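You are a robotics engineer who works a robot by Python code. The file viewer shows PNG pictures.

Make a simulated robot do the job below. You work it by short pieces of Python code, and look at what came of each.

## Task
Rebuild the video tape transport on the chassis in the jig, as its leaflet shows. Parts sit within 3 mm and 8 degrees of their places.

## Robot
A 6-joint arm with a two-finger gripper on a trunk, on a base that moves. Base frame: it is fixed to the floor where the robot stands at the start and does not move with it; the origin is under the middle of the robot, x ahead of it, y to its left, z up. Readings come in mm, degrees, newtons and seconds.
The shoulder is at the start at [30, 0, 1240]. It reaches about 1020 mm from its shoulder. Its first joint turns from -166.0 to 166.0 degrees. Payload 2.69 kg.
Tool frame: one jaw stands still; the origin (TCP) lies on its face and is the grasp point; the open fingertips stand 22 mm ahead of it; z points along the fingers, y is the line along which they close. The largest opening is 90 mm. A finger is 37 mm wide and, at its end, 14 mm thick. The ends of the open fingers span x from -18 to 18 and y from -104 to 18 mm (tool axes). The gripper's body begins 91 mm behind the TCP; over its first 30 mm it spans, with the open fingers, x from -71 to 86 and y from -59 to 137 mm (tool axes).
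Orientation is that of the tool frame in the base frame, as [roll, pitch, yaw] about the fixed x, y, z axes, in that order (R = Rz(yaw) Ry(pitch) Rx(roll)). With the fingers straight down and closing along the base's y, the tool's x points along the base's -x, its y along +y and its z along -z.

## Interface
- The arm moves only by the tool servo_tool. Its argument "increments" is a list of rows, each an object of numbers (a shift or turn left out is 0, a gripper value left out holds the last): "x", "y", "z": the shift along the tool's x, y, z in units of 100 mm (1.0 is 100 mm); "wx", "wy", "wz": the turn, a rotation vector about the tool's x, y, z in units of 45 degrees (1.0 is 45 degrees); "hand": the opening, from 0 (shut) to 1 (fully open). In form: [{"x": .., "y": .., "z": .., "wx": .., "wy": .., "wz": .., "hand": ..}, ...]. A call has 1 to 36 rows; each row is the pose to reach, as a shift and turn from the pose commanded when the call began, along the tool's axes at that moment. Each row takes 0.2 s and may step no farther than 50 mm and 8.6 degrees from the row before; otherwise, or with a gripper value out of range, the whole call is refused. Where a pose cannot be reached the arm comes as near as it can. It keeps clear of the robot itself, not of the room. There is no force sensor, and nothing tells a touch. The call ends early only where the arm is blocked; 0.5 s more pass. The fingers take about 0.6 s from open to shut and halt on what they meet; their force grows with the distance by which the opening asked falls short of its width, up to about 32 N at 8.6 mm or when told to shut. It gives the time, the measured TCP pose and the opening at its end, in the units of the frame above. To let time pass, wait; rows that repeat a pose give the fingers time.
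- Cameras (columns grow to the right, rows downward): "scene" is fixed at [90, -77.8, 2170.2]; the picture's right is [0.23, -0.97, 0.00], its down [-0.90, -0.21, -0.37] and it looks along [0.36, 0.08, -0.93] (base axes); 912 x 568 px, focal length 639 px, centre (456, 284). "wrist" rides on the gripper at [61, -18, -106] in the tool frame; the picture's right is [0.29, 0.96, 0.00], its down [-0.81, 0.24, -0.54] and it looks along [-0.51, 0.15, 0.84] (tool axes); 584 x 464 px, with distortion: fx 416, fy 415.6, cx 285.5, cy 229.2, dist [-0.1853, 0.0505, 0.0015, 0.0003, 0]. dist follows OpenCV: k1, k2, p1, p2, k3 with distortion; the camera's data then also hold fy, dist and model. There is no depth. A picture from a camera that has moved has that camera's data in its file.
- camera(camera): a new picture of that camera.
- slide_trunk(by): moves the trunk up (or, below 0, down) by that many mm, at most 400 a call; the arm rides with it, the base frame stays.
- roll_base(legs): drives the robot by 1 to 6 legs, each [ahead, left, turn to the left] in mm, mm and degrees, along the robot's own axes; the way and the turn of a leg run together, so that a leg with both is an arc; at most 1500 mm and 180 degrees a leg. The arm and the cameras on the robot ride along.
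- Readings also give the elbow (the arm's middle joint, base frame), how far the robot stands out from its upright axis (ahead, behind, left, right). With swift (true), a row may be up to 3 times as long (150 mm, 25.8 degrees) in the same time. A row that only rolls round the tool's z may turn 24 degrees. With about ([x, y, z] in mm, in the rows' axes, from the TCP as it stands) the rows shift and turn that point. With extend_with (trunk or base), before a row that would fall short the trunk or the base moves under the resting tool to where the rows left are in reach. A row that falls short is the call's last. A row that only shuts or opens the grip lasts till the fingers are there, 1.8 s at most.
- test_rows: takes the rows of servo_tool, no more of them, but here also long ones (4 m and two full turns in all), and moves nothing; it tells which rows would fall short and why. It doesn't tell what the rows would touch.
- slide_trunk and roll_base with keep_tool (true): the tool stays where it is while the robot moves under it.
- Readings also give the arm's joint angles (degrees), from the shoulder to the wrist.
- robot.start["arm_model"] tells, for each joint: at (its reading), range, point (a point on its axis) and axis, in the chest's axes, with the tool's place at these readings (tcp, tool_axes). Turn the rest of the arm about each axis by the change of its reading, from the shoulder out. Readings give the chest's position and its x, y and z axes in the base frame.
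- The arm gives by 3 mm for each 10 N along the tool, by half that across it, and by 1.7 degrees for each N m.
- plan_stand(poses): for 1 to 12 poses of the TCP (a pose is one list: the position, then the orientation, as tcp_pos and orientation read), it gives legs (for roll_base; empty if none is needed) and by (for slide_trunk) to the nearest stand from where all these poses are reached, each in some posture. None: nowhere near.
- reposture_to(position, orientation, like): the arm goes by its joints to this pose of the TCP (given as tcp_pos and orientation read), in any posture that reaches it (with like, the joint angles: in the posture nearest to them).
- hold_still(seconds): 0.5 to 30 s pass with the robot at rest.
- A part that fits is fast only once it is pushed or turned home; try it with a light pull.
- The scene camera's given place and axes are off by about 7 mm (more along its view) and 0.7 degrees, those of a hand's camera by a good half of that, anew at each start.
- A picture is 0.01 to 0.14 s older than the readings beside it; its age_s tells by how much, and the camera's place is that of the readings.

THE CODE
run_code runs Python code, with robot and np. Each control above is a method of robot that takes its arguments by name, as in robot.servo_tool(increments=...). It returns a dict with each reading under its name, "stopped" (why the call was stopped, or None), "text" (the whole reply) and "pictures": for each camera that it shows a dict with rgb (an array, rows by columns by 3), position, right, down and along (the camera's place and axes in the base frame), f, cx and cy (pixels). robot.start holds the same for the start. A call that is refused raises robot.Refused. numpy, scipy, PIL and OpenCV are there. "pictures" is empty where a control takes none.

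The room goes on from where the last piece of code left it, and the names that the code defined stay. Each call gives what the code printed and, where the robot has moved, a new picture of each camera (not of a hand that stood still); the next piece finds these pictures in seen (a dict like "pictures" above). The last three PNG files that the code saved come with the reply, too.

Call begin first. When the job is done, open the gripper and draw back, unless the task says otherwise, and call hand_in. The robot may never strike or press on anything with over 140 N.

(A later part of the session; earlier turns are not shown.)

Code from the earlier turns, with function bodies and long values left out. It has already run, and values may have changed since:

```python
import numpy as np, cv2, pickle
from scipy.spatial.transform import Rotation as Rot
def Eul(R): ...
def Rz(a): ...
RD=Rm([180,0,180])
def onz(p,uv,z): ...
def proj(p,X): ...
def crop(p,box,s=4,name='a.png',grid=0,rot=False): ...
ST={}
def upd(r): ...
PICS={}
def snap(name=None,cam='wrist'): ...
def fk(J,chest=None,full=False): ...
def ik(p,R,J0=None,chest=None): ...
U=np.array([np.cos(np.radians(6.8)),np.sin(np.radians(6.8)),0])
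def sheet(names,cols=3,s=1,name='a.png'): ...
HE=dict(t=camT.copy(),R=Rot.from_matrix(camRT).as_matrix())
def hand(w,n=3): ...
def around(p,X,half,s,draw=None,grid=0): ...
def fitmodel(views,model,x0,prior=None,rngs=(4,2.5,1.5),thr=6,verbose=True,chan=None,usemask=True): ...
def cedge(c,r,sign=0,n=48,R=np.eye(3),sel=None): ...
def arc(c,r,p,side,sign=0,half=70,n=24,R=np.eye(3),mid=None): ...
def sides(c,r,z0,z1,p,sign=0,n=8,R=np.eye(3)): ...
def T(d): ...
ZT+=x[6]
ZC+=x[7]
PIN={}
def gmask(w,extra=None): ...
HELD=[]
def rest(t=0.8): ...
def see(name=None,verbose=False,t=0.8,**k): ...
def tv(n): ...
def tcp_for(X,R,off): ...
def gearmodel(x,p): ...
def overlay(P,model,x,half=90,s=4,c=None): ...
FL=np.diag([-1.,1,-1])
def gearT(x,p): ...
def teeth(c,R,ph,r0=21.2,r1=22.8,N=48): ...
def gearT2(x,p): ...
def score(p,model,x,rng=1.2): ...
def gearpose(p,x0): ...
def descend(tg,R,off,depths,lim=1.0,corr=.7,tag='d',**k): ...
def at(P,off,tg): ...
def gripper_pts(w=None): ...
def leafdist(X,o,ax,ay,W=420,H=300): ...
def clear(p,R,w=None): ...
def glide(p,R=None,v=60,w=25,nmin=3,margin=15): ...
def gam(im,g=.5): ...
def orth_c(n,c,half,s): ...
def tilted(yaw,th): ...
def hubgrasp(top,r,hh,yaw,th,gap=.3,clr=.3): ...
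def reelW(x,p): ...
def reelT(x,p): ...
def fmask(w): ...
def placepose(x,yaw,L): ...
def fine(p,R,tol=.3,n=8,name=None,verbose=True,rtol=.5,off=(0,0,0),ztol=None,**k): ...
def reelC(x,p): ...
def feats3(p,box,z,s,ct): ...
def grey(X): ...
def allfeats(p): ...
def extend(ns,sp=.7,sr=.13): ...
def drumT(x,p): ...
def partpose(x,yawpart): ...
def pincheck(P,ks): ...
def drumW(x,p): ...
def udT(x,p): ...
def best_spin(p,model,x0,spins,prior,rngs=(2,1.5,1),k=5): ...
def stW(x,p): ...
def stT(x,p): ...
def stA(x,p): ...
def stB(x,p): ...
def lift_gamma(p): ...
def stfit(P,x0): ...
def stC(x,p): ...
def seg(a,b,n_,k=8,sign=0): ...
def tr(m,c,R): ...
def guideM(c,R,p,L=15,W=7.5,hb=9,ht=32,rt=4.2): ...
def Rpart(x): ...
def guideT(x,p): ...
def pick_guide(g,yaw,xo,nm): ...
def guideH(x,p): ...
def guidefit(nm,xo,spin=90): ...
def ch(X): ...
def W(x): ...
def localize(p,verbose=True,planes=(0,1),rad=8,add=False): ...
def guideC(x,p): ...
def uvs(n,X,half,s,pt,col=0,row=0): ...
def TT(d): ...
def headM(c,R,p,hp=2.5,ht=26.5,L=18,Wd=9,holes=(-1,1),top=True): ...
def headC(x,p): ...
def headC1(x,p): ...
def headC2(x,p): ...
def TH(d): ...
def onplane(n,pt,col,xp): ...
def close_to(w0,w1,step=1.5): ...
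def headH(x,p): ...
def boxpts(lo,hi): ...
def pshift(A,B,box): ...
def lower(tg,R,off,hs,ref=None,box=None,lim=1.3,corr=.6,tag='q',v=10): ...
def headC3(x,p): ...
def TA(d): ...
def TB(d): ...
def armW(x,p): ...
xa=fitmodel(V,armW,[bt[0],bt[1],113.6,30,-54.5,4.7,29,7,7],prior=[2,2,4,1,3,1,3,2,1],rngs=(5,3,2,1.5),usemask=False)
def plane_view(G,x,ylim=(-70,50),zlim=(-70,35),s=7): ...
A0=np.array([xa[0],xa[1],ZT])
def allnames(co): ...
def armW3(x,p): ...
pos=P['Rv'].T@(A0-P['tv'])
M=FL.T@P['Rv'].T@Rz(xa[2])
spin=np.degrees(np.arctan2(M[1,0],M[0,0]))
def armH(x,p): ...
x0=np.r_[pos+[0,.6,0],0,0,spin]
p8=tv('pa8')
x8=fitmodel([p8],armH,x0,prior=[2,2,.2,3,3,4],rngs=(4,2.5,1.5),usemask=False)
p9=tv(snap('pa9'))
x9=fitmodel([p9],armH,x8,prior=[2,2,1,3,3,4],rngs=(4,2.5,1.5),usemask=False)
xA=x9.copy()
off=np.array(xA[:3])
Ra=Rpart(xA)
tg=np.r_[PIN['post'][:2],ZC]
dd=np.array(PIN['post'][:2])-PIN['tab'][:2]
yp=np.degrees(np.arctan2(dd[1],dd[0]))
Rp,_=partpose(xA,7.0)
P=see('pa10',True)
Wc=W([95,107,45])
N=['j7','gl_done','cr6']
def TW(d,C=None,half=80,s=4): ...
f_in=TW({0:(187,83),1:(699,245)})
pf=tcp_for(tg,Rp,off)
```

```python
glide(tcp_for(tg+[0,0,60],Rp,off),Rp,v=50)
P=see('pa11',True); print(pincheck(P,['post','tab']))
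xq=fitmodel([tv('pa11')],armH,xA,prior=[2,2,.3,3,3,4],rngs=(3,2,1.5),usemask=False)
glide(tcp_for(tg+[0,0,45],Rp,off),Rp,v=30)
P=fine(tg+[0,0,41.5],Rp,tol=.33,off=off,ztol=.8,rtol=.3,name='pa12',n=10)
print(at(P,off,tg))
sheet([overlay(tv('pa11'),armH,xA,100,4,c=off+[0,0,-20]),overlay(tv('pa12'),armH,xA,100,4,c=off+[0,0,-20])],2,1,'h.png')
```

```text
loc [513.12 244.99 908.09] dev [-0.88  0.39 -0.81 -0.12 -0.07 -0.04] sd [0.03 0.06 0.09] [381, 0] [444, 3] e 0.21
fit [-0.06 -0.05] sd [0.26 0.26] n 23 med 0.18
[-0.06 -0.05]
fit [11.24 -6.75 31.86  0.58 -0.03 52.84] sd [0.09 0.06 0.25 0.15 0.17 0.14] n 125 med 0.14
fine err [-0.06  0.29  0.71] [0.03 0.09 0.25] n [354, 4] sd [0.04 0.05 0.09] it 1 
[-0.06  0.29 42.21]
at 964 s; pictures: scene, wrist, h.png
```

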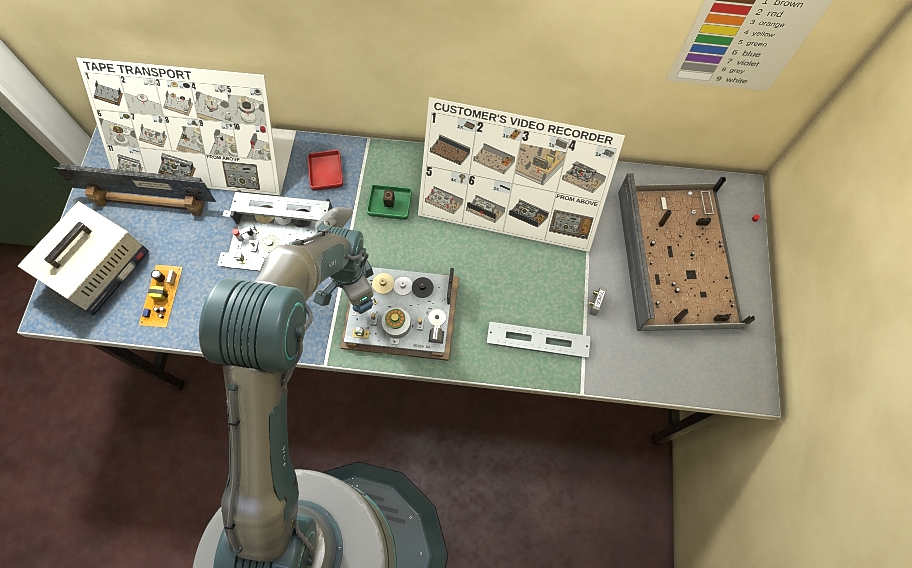

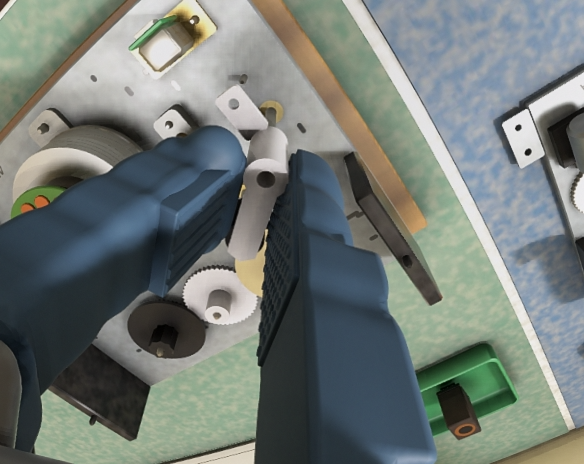

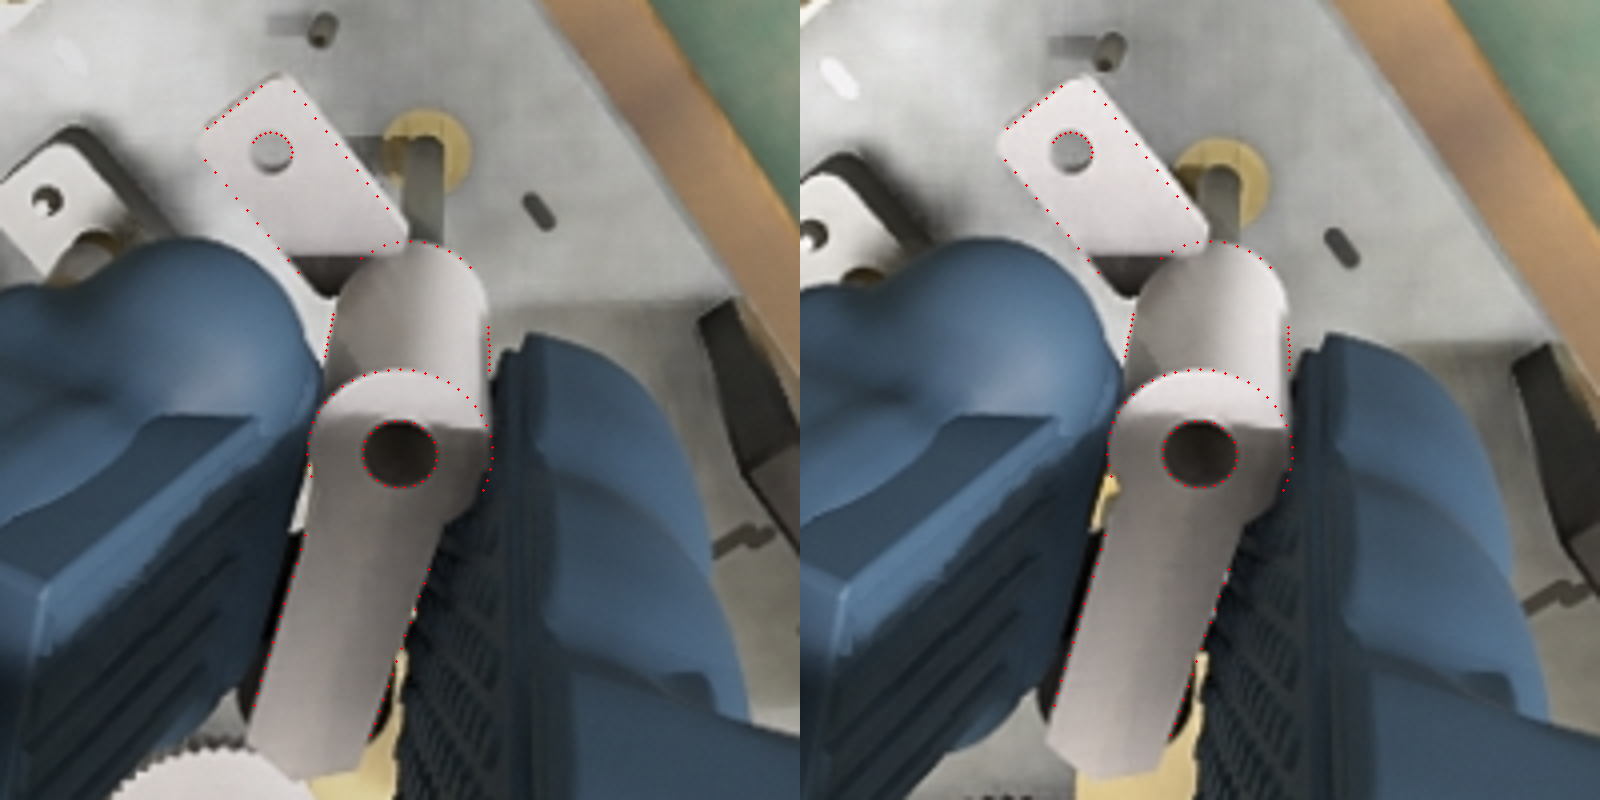

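```python
BOX=(243,160,286,200)
Ps=lower(tg,Rp,off,[38,35.5,31,25,18,12],'pa12',BOX,tag='aq',lim=1.4,v=12)
sheet([overlay(tv(P),armH,xA,100,3,c=off+[0,0,-20]) for P in Ps[-3:]],3,1,'h.png')
```

```text
38 at [-0.16  0.24 37.91] shift px (array([0., 0.]), 0.99) w 12.6
35.5 at [-0.1   0.24 36.19] shift px (array([0., 0.]), 0.99) w 12.6
31 at [ 0.1   0.22 30.21] shift px (array([0., 0.]), 1.0) w 12.6
25 at [ 0.26 -0.58 24.82] shift px (array([0., 0.]), 0.99) w 12.6
18 at [ 0.59 -0.06 18.27] shift px (array([0., 0.]), 1.0) w 12.6
12 at [-0.03  0.29 11.45] shift px (array([-0.25,  0.  ]), 0.96) w 12.6
at 974 s; pictures: scene, wrist, h.png
```

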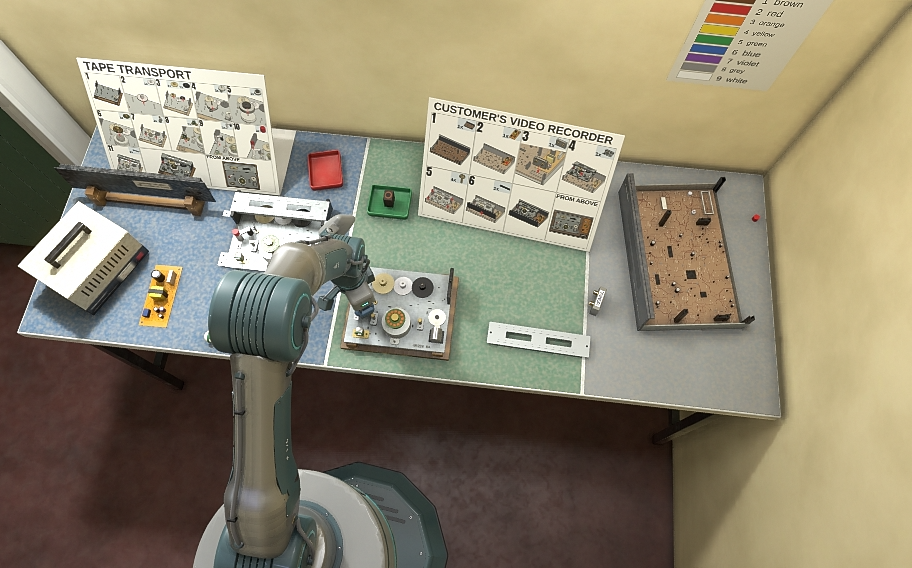

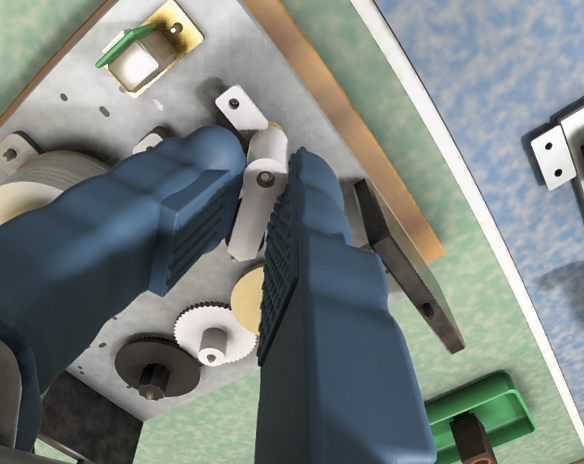

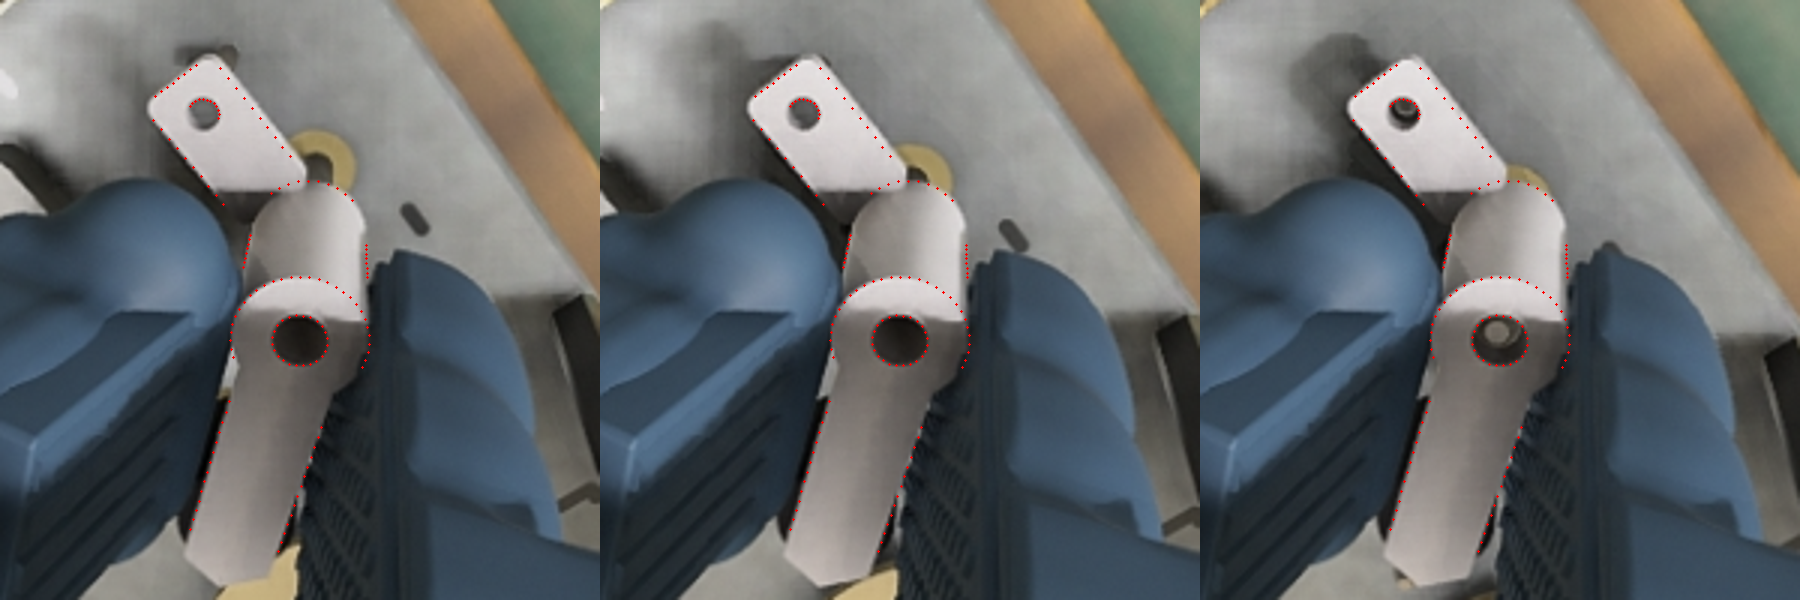

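```python
Ps=lower(tg,Rp,off,[8.5,5.5,2.5,0.8],'pa12',BOX,tag='ar',lim=1.4,v=10)
sheet([overlay(tv(P),armH,xA,100,3,c=off+[0,0,-20]) for P in Ps[-3:]],3,1,'h.png')
```

```text
8.5 at [-0.25  0.    9.37] shift px (array([-0.25,  0.25]), 0.95) w 12.6
5.5 at [-0.33 -0.23  5.23] shift px (array([0., 0.]), 0.9) w 12.6
2.5 at [-0.34 -0.28  3.21] shift px (array([0., 0.]), 0.89) w 12.6
0.8 at [ 0.26  0.44 -0.16] shift px (array([ 0.25, -0.25]), 0.85) w 12.6
at 981 s; pictures: scene, wrist, h.png
```

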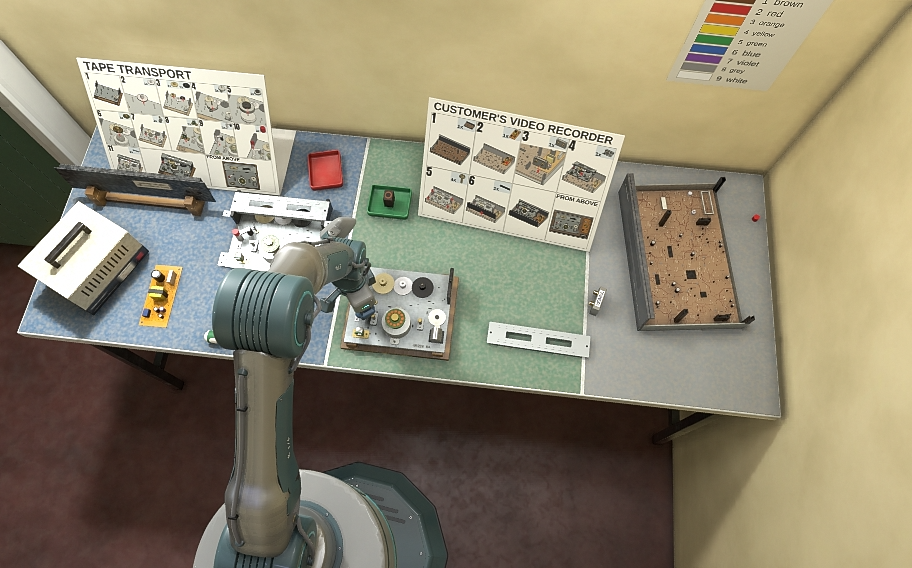

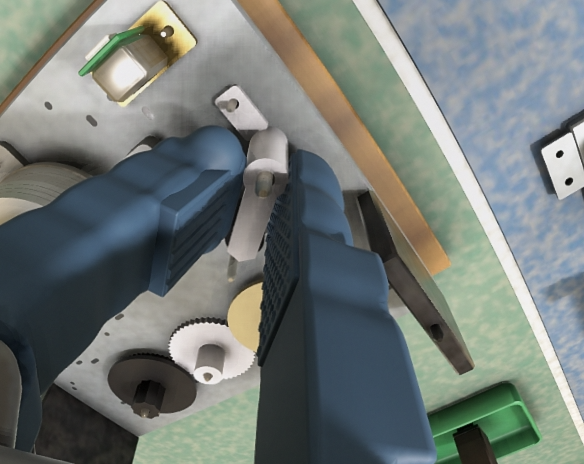

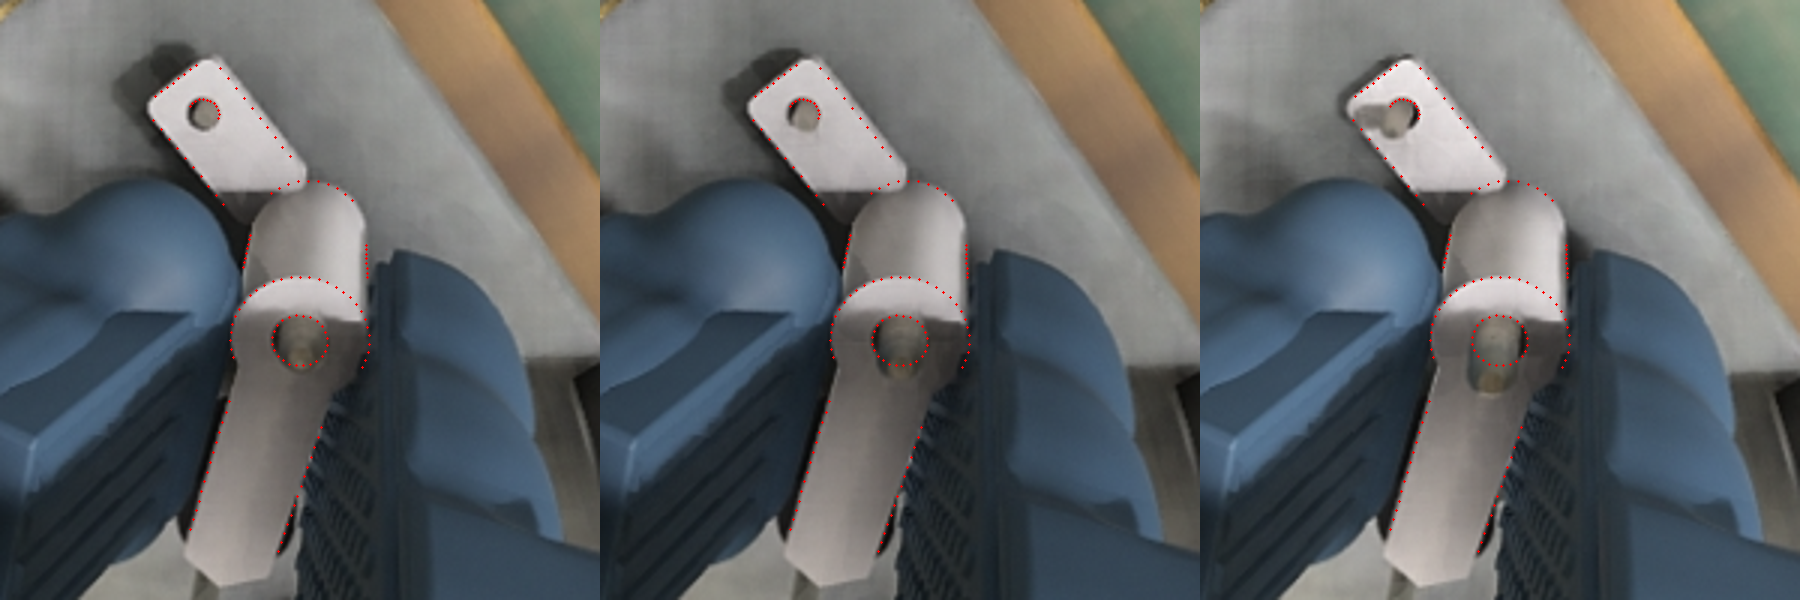

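```python
hand(15.8,4); HELD[:]=[]; print(ST['w'])
glide(ST['p']+ST['R']@np.array([0,0.6,-4]),v=10)
glide(ST['p']+ST['R']@np.array([0,0.8,-8]),v=15)
glide(ST['p']+np.array([0,0,65]),v=40)
hand(50,4)
P=see('pa_done',True)
def armC(x,p):
    c=np.array(x[:3]); R=Rz(x[3]); RL=R@Rz(xa[4]); ct=c+[0,0,30]
    out=[arc(ct,7.07,p,1,0,100,30)]
    out+=[tr(seg([9,s_*5.1,30],[26,s_*5.1,30],[0,s_,0],14),c,RL) for s_ in (-1,1)]
    out+=[tr(seg([-23,-5,3],[-10,-5,3],[0,-1,0],10),c,R),tr(seg([-25,-3,0],[-25,3,0],[-1,0,0],8),c,R)]
    return out
xq=fitmodel([P],armC,np.r_[tg,7.0],prior=[1,1,1,2],rngs=(2,1.5),usemask=False); print(ch(xq[:3]))
sheet([overlay(P,armC,np.r_[tg,7.0],80,6,c=tg+[0,0,15])],1,1,'h.png')
```

```text
15.4
loc [515.11 245.23 926.71] dev [-0.79  0.53 -0.39 -0.08  0.12  0.01] sd [0.03 0.05 0.07] [506, 9] [568, 12] e 0.18
fit [501.64 248.48 817.1    7.17] sd [0.13 0.11 0.69 0.18] n 73 med 0.13
[23.88 90.09 -0.58]
at 988 s; pictures: scene, wrist, h.png
```

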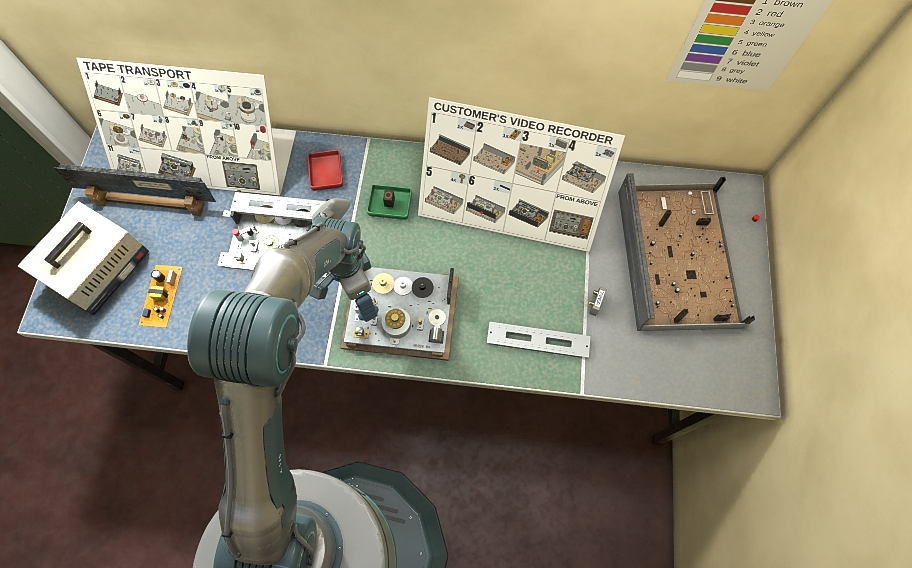

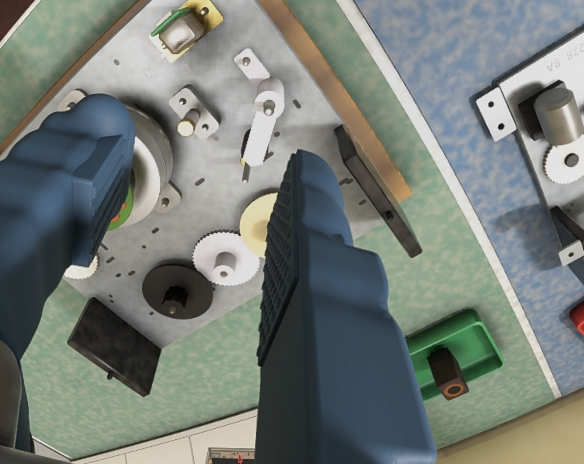

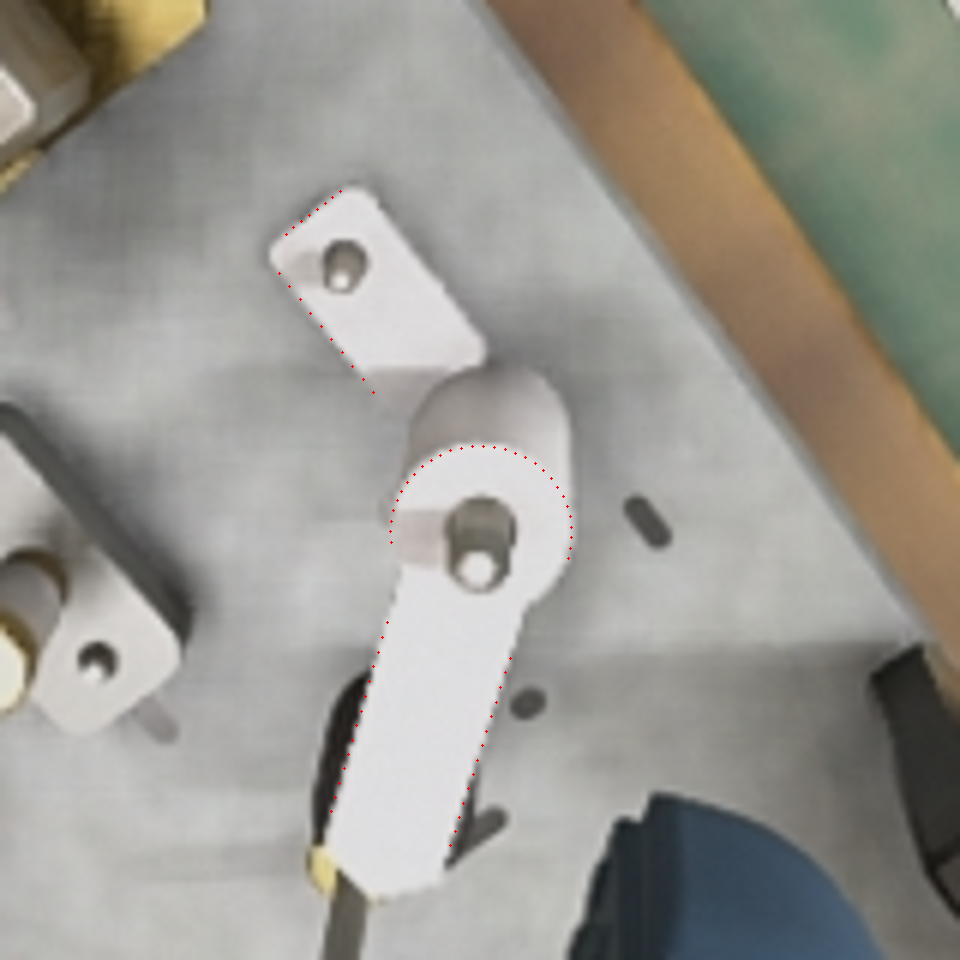

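```python
sheet(['c0','c1','c2','c3','c4','c5','c6','c7','c8','c9','c10','pa1'],4,.85,'h.png')
I1=crop(PICS['L3'],(435,0,575,110),6,None,0,True); I2=crop(PICS['L5'],(390,100,540,220),6,None,0,True); I3=crop(PICS['L2'],(415,10,584,140),6,None,0,True)
def pad(a,h,w): b=np.zeros((h,w,3),'uint8'); a=np.array(a)[:h,:w]; b[:a.shape[0],:a.shape[1]]=a; return b
sheet([pad(I,720,900) for I in (I1,I2)],2,1,'i.png')
```

```text
at 988 s; pictures: h.png, i.png
```

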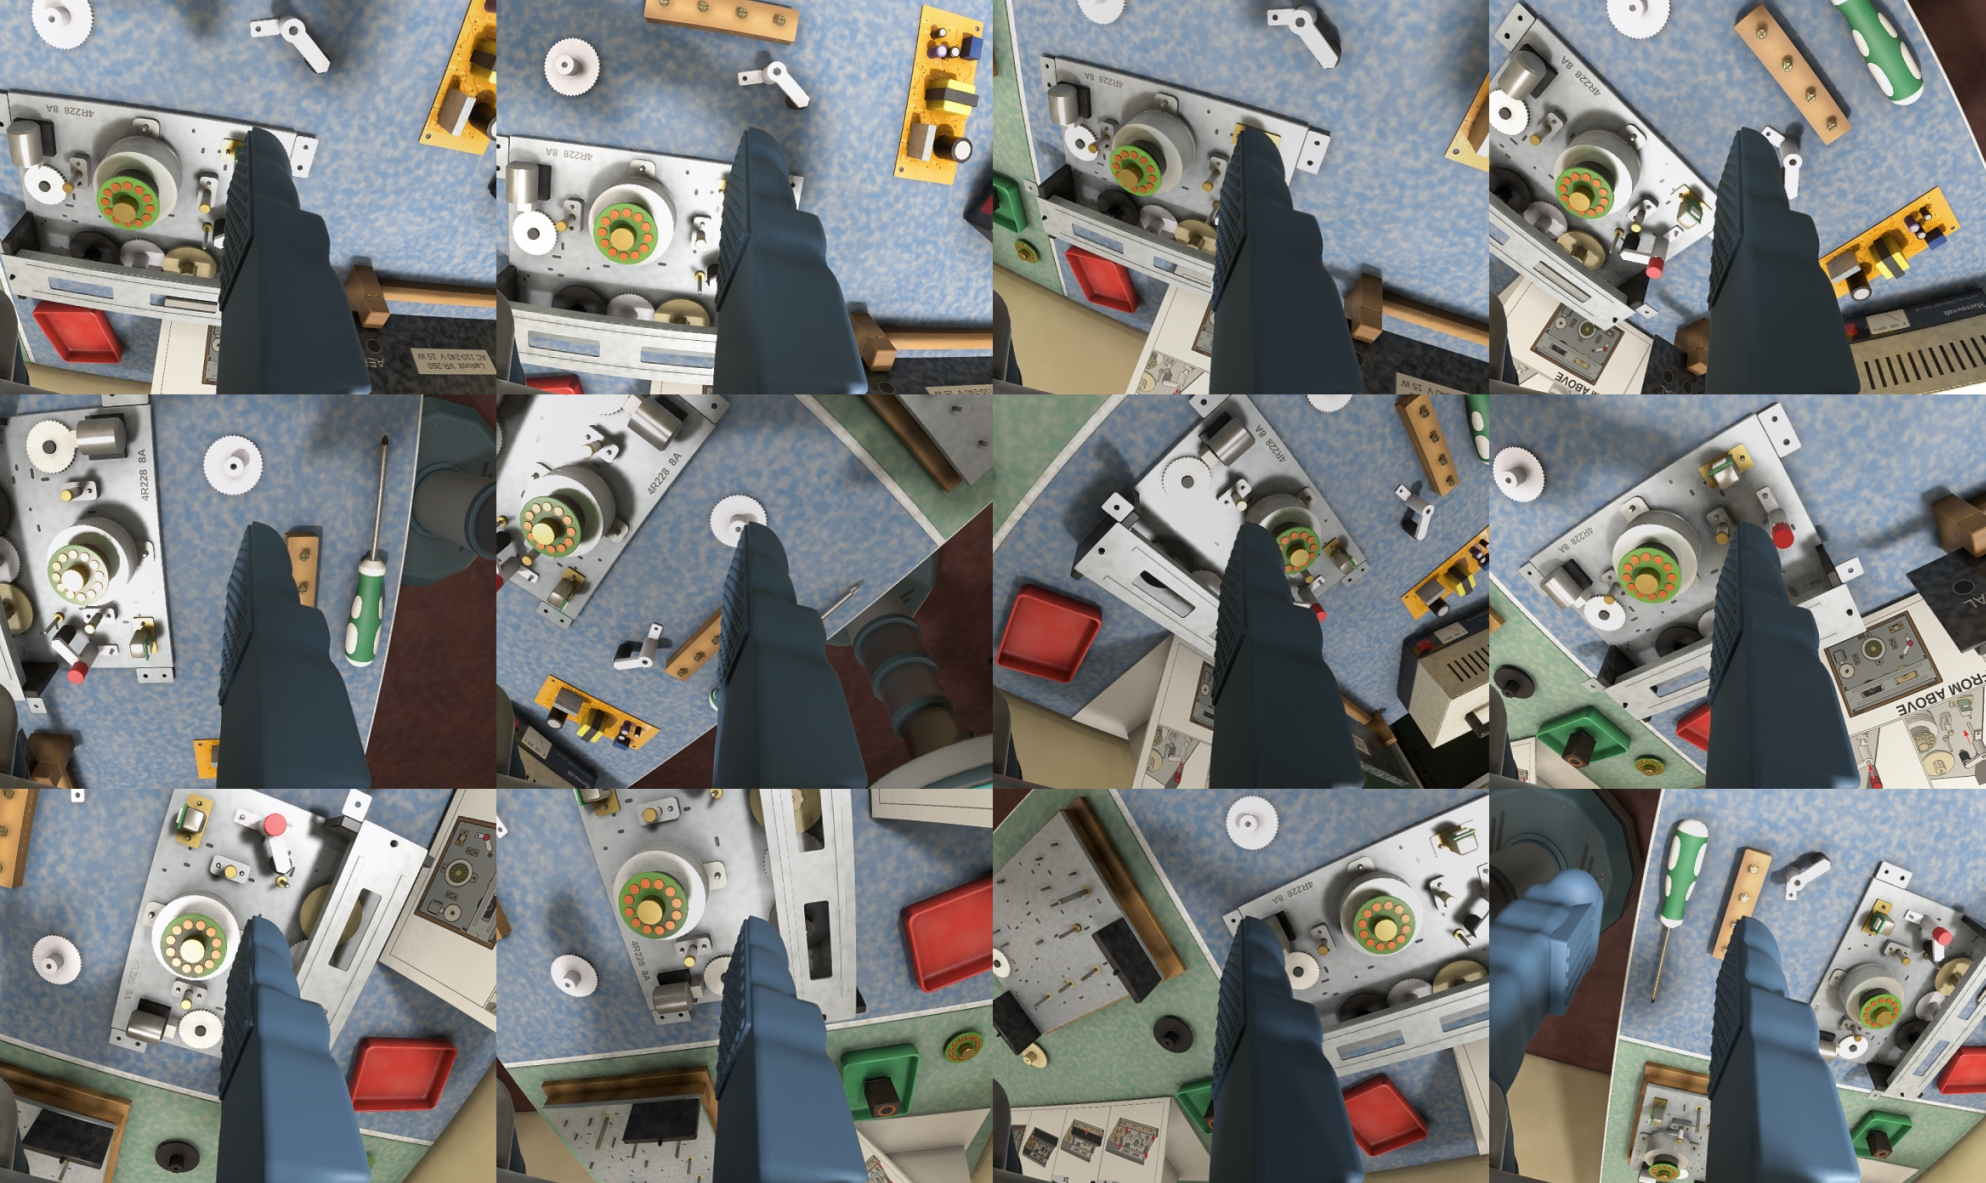

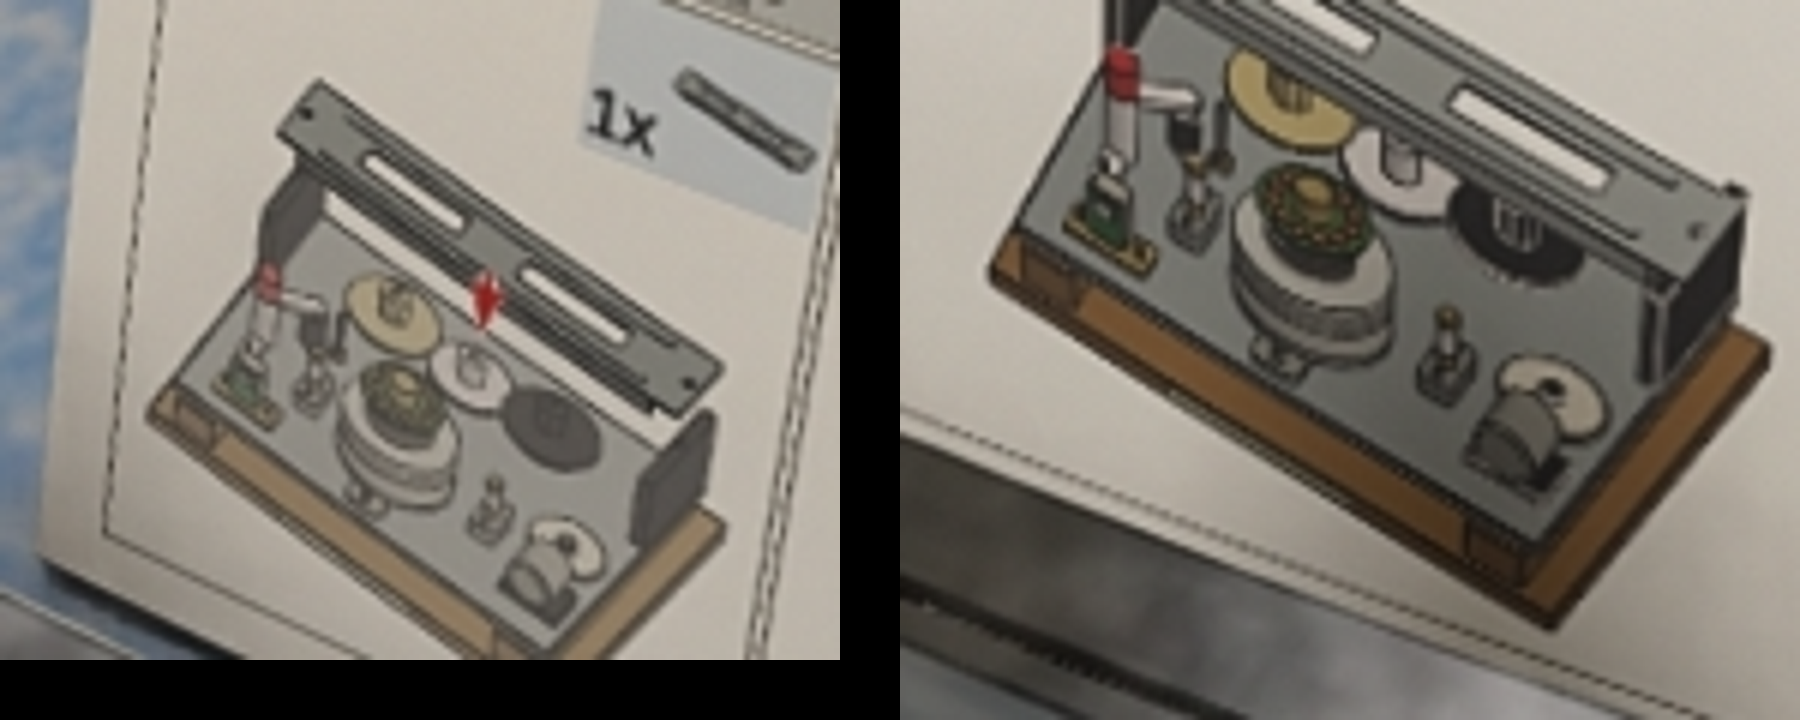

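```python
S=snap('s3','scene')
for uv,z in [((655,440),0),((668,437),30),((700,418),0),((672,430),0),((672,560),0),((756,218),ZT+10),((781,417),ZT),((764,175),ZT),((722,181),ZT+70),((750,320),ZT+50)]:
    print(uv,z,onz(S,uv,z))
crop(S,(620,150,800,470),4,'h.png')
print(gripper_pts(20))
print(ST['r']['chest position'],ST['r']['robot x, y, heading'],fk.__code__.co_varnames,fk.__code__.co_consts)
print(robot.start['arm_model'])
```

```text
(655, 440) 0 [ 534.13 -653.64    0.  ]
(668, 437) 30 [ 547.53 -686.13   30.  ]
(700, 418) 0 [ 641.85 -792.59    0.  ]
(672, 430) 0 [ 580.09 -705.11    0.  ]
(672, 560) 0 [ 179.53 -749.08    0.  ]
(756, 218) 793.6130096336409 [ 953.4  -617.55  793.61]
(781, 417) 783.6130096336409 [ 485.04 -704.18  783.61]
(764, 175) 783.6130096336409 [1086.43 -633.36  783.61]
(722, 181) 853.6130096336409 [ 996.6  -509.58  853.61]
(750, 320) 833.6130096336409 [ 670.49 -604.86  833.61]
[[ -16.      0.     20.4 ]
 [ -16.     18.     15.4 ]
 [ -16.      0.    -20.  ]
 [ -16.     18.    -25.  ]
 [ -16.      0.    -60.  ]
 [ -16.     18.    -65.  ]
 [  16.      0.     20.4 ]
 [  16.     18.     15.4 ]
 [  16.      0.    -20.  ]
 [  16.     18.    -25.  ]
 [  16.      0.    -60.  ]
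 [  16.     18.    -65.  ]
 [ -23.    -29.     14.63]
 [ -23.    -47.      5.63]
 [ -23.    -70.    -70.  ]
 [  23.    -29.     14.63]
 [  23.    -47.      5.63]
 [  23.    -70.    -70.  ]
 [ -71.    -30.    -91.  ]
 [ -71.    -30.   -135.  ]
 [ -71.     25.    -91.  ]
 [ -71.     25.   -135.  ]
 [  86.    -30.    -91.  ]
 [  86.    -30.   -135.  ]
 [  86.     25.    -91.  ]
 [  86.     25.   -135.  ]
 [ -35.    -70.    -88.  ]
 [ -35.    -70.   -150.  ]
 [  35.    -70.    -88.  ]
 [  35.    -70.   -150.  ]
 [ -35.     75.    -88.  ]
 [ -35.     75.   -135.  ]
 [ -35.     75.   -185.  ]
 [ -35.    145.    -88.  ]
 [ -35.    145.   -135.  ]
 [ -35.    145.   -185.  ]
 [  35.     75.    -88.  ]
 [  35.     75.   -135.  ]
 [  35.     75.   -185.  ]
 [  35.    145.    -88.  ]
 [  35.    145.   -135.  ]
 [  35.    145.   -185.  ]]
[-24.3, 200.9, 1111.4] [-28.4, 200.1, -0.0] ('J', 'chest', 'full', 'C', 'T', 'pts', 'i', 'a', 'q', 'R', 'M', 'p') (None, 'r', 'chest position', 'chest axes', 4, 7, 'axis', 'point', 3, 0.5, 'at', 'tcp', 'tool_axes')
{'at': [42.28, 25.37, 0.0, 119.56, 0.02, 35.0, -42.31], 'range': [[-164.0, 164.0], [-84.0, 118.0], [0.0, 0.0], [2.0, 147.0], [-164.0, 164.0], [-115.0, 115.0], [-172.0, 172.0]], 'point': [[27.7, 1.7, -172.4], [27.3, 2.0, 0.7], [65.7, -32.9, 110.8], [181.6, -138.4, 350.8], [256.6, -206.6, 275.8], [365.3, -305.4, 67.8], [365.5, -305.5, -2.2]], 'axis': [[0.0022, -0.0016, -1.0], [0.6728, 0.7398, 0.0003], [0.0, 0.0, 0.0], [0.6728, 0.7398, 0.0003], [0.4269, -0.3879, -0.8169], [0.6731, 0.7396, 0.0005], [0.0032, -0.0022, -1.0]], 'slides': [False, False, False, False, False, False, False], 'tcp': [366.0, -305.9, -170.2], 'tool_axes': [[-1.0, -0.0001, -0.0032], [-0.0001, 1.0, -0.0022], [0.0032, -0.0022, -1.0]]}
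at 988 s; pictures: h.png
```

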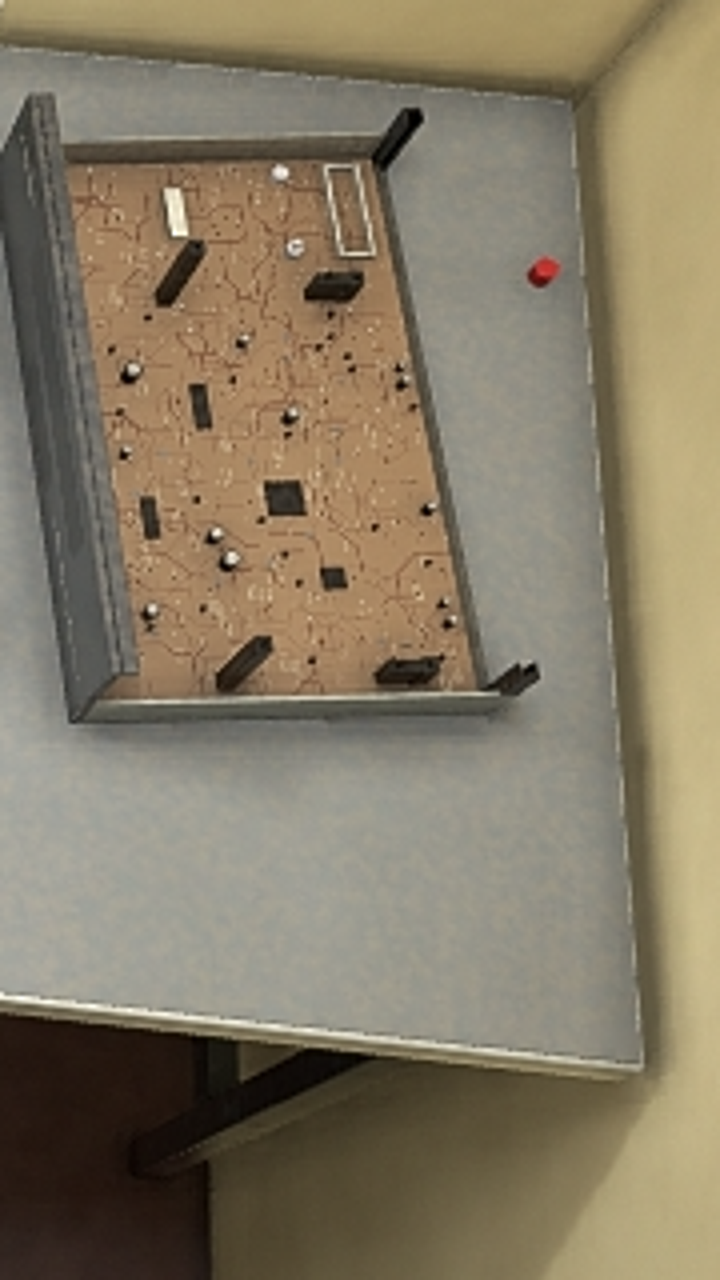

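```python
glide(np.array([470,235,1000]),v=100)
glide(np.array([390,200,1060]),Rz(-20)@RD,v=110)
print(clear(np.array([610,-400,1060]),ST['R'],50))
r=robot.roll_base(legs=[[0,-600,0],[218,0,0]]); upd(r); print(r['stopped'],r['robot x, y, heading'],ST['p'])
P=see('cp0',True)
```

```text
{'leaf1': np.float64(845.0), 'leaf2': np.float64(260.0), 'back': np.float64(349.0), 'right': np.float64(205.0)}
None [177.0, -414.0, -0.4] [ 599.  -414.  1059.7]
loc [ 599.94 -414.24 1058.83] dev [ 0.04 -0.74 -0.67 -0.04  0.03 -0.06] sd [0.16 0.14 0.08] [404, 0] [455, 0] e 0.24
at 996 s; pictures: scene, wrist
```

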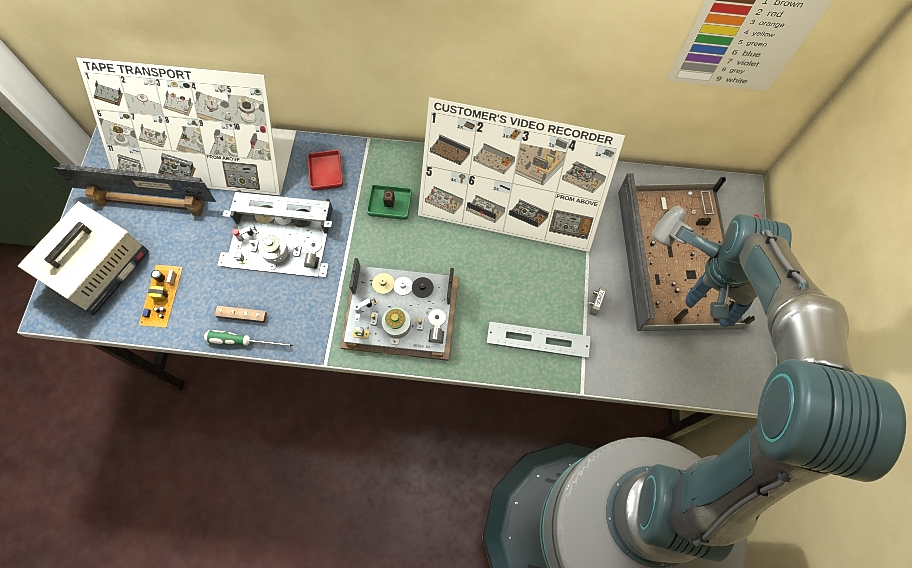

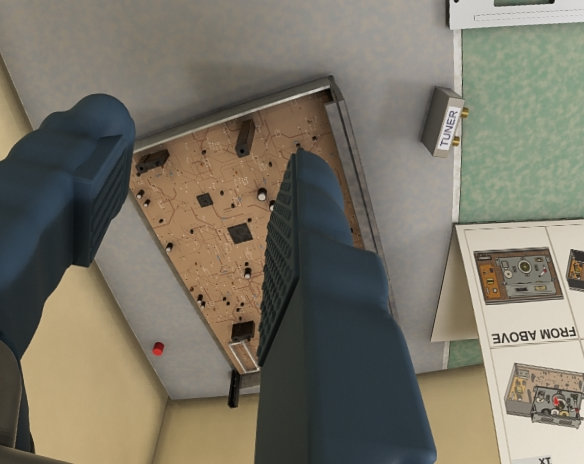

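```python
Cc=np.array([957,-619,ZT+7])
def lean(a): return Rot.from_rotvec(np.radians(-a)*U).as_matrix()   # body leans away from the right wall
print((lean(20)@[0,0,1]))
cands={'cp1':(np.array([790,-520,960]),Rz(-10)@RD),'cp2':(np.array([870,-545,940]),Rz(-25)@RD),'cp3':(np.array([915,-560,925]),lean(8)@tilted(-55,8)),'cp4':(np.array([935,-590,905]),lean(16)@tilted(-70,12))}
def camview(p,R):
    q=dict(PICS['cp0']); q['position']=p+R@HE['t']; q['right'],q['down'],q['along']=(R@HE['R']).T; return q
for k,(p_,R_) in cands.items():
    J,e=ik(p_,R_); print(k,np.round(proj(camview(p_,R_),Cc)),clear(p_,R_,62),J,round(e,2),'low',(gripper_pts(62)@R_.T+p_)[:,2].min())
```

```text
[-0.04  0.34  0.94]
cp1 [149. 269.] {'leaf1': np.float64(917.0), 'leaf2': np.float64(160.0), 'back': np.float64(205.0), 'right': np.float64(52.0)} [10.33 37.4   0.   92.98  0.11 49.64 -0.79] 0.0 low 939.6
cp2 [201. 226.] {'leaf1': np.float64(941.0), 'leaf2': np.float64(160.0), 'back': np.float64(98.0), 'right': np.float64(22.0)} [11.15 49.61  0.   72.76  0.1  57.66 13.4 ] 0.0 low 919.6
cp3 [244. 173.] {'leaf1': np.float64(987.0), 'leaf2': np.float64(203.0), 'back': np.float64(29.0), 'right': np.float64(19.0)} [11.02 52.91  0.   69.08 -2.19 50.05 44.39] 0.0 low 902.8459516372744
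cp4 [268. 111.] {'leaf1': np.float64(1017.0), 'leaf2': np.float64(236.0), 'back': np.float64(16.0), 'right': np.float64(3.0)} [ 10.78  54.55   0.    70.64 -13.34  40.26  66.29] 0.0 low 875.9942319149083
at 996 s; pictures: none, as the robot has not moved
```

```python
hand(62,3)
cands['cp3']=(np.array([905,-555,930]),lean(10)@tilted(-55,8))
cands['cp1b']=(np.array([800,-500,975]),Rz(-45)@RD)
for k in ['cp1b','cp1','cp2','cp3']:
    glide(*cands[k],v=100,w=30); rest(); q=snap(k); q['mask']=gmask(ST['w'])
sheet(['cp1b','cp1','cp2','cp3'],2,1.5,'h.png')
```

```text
at 1008 s; pictures: scene, wrist, h.png
```

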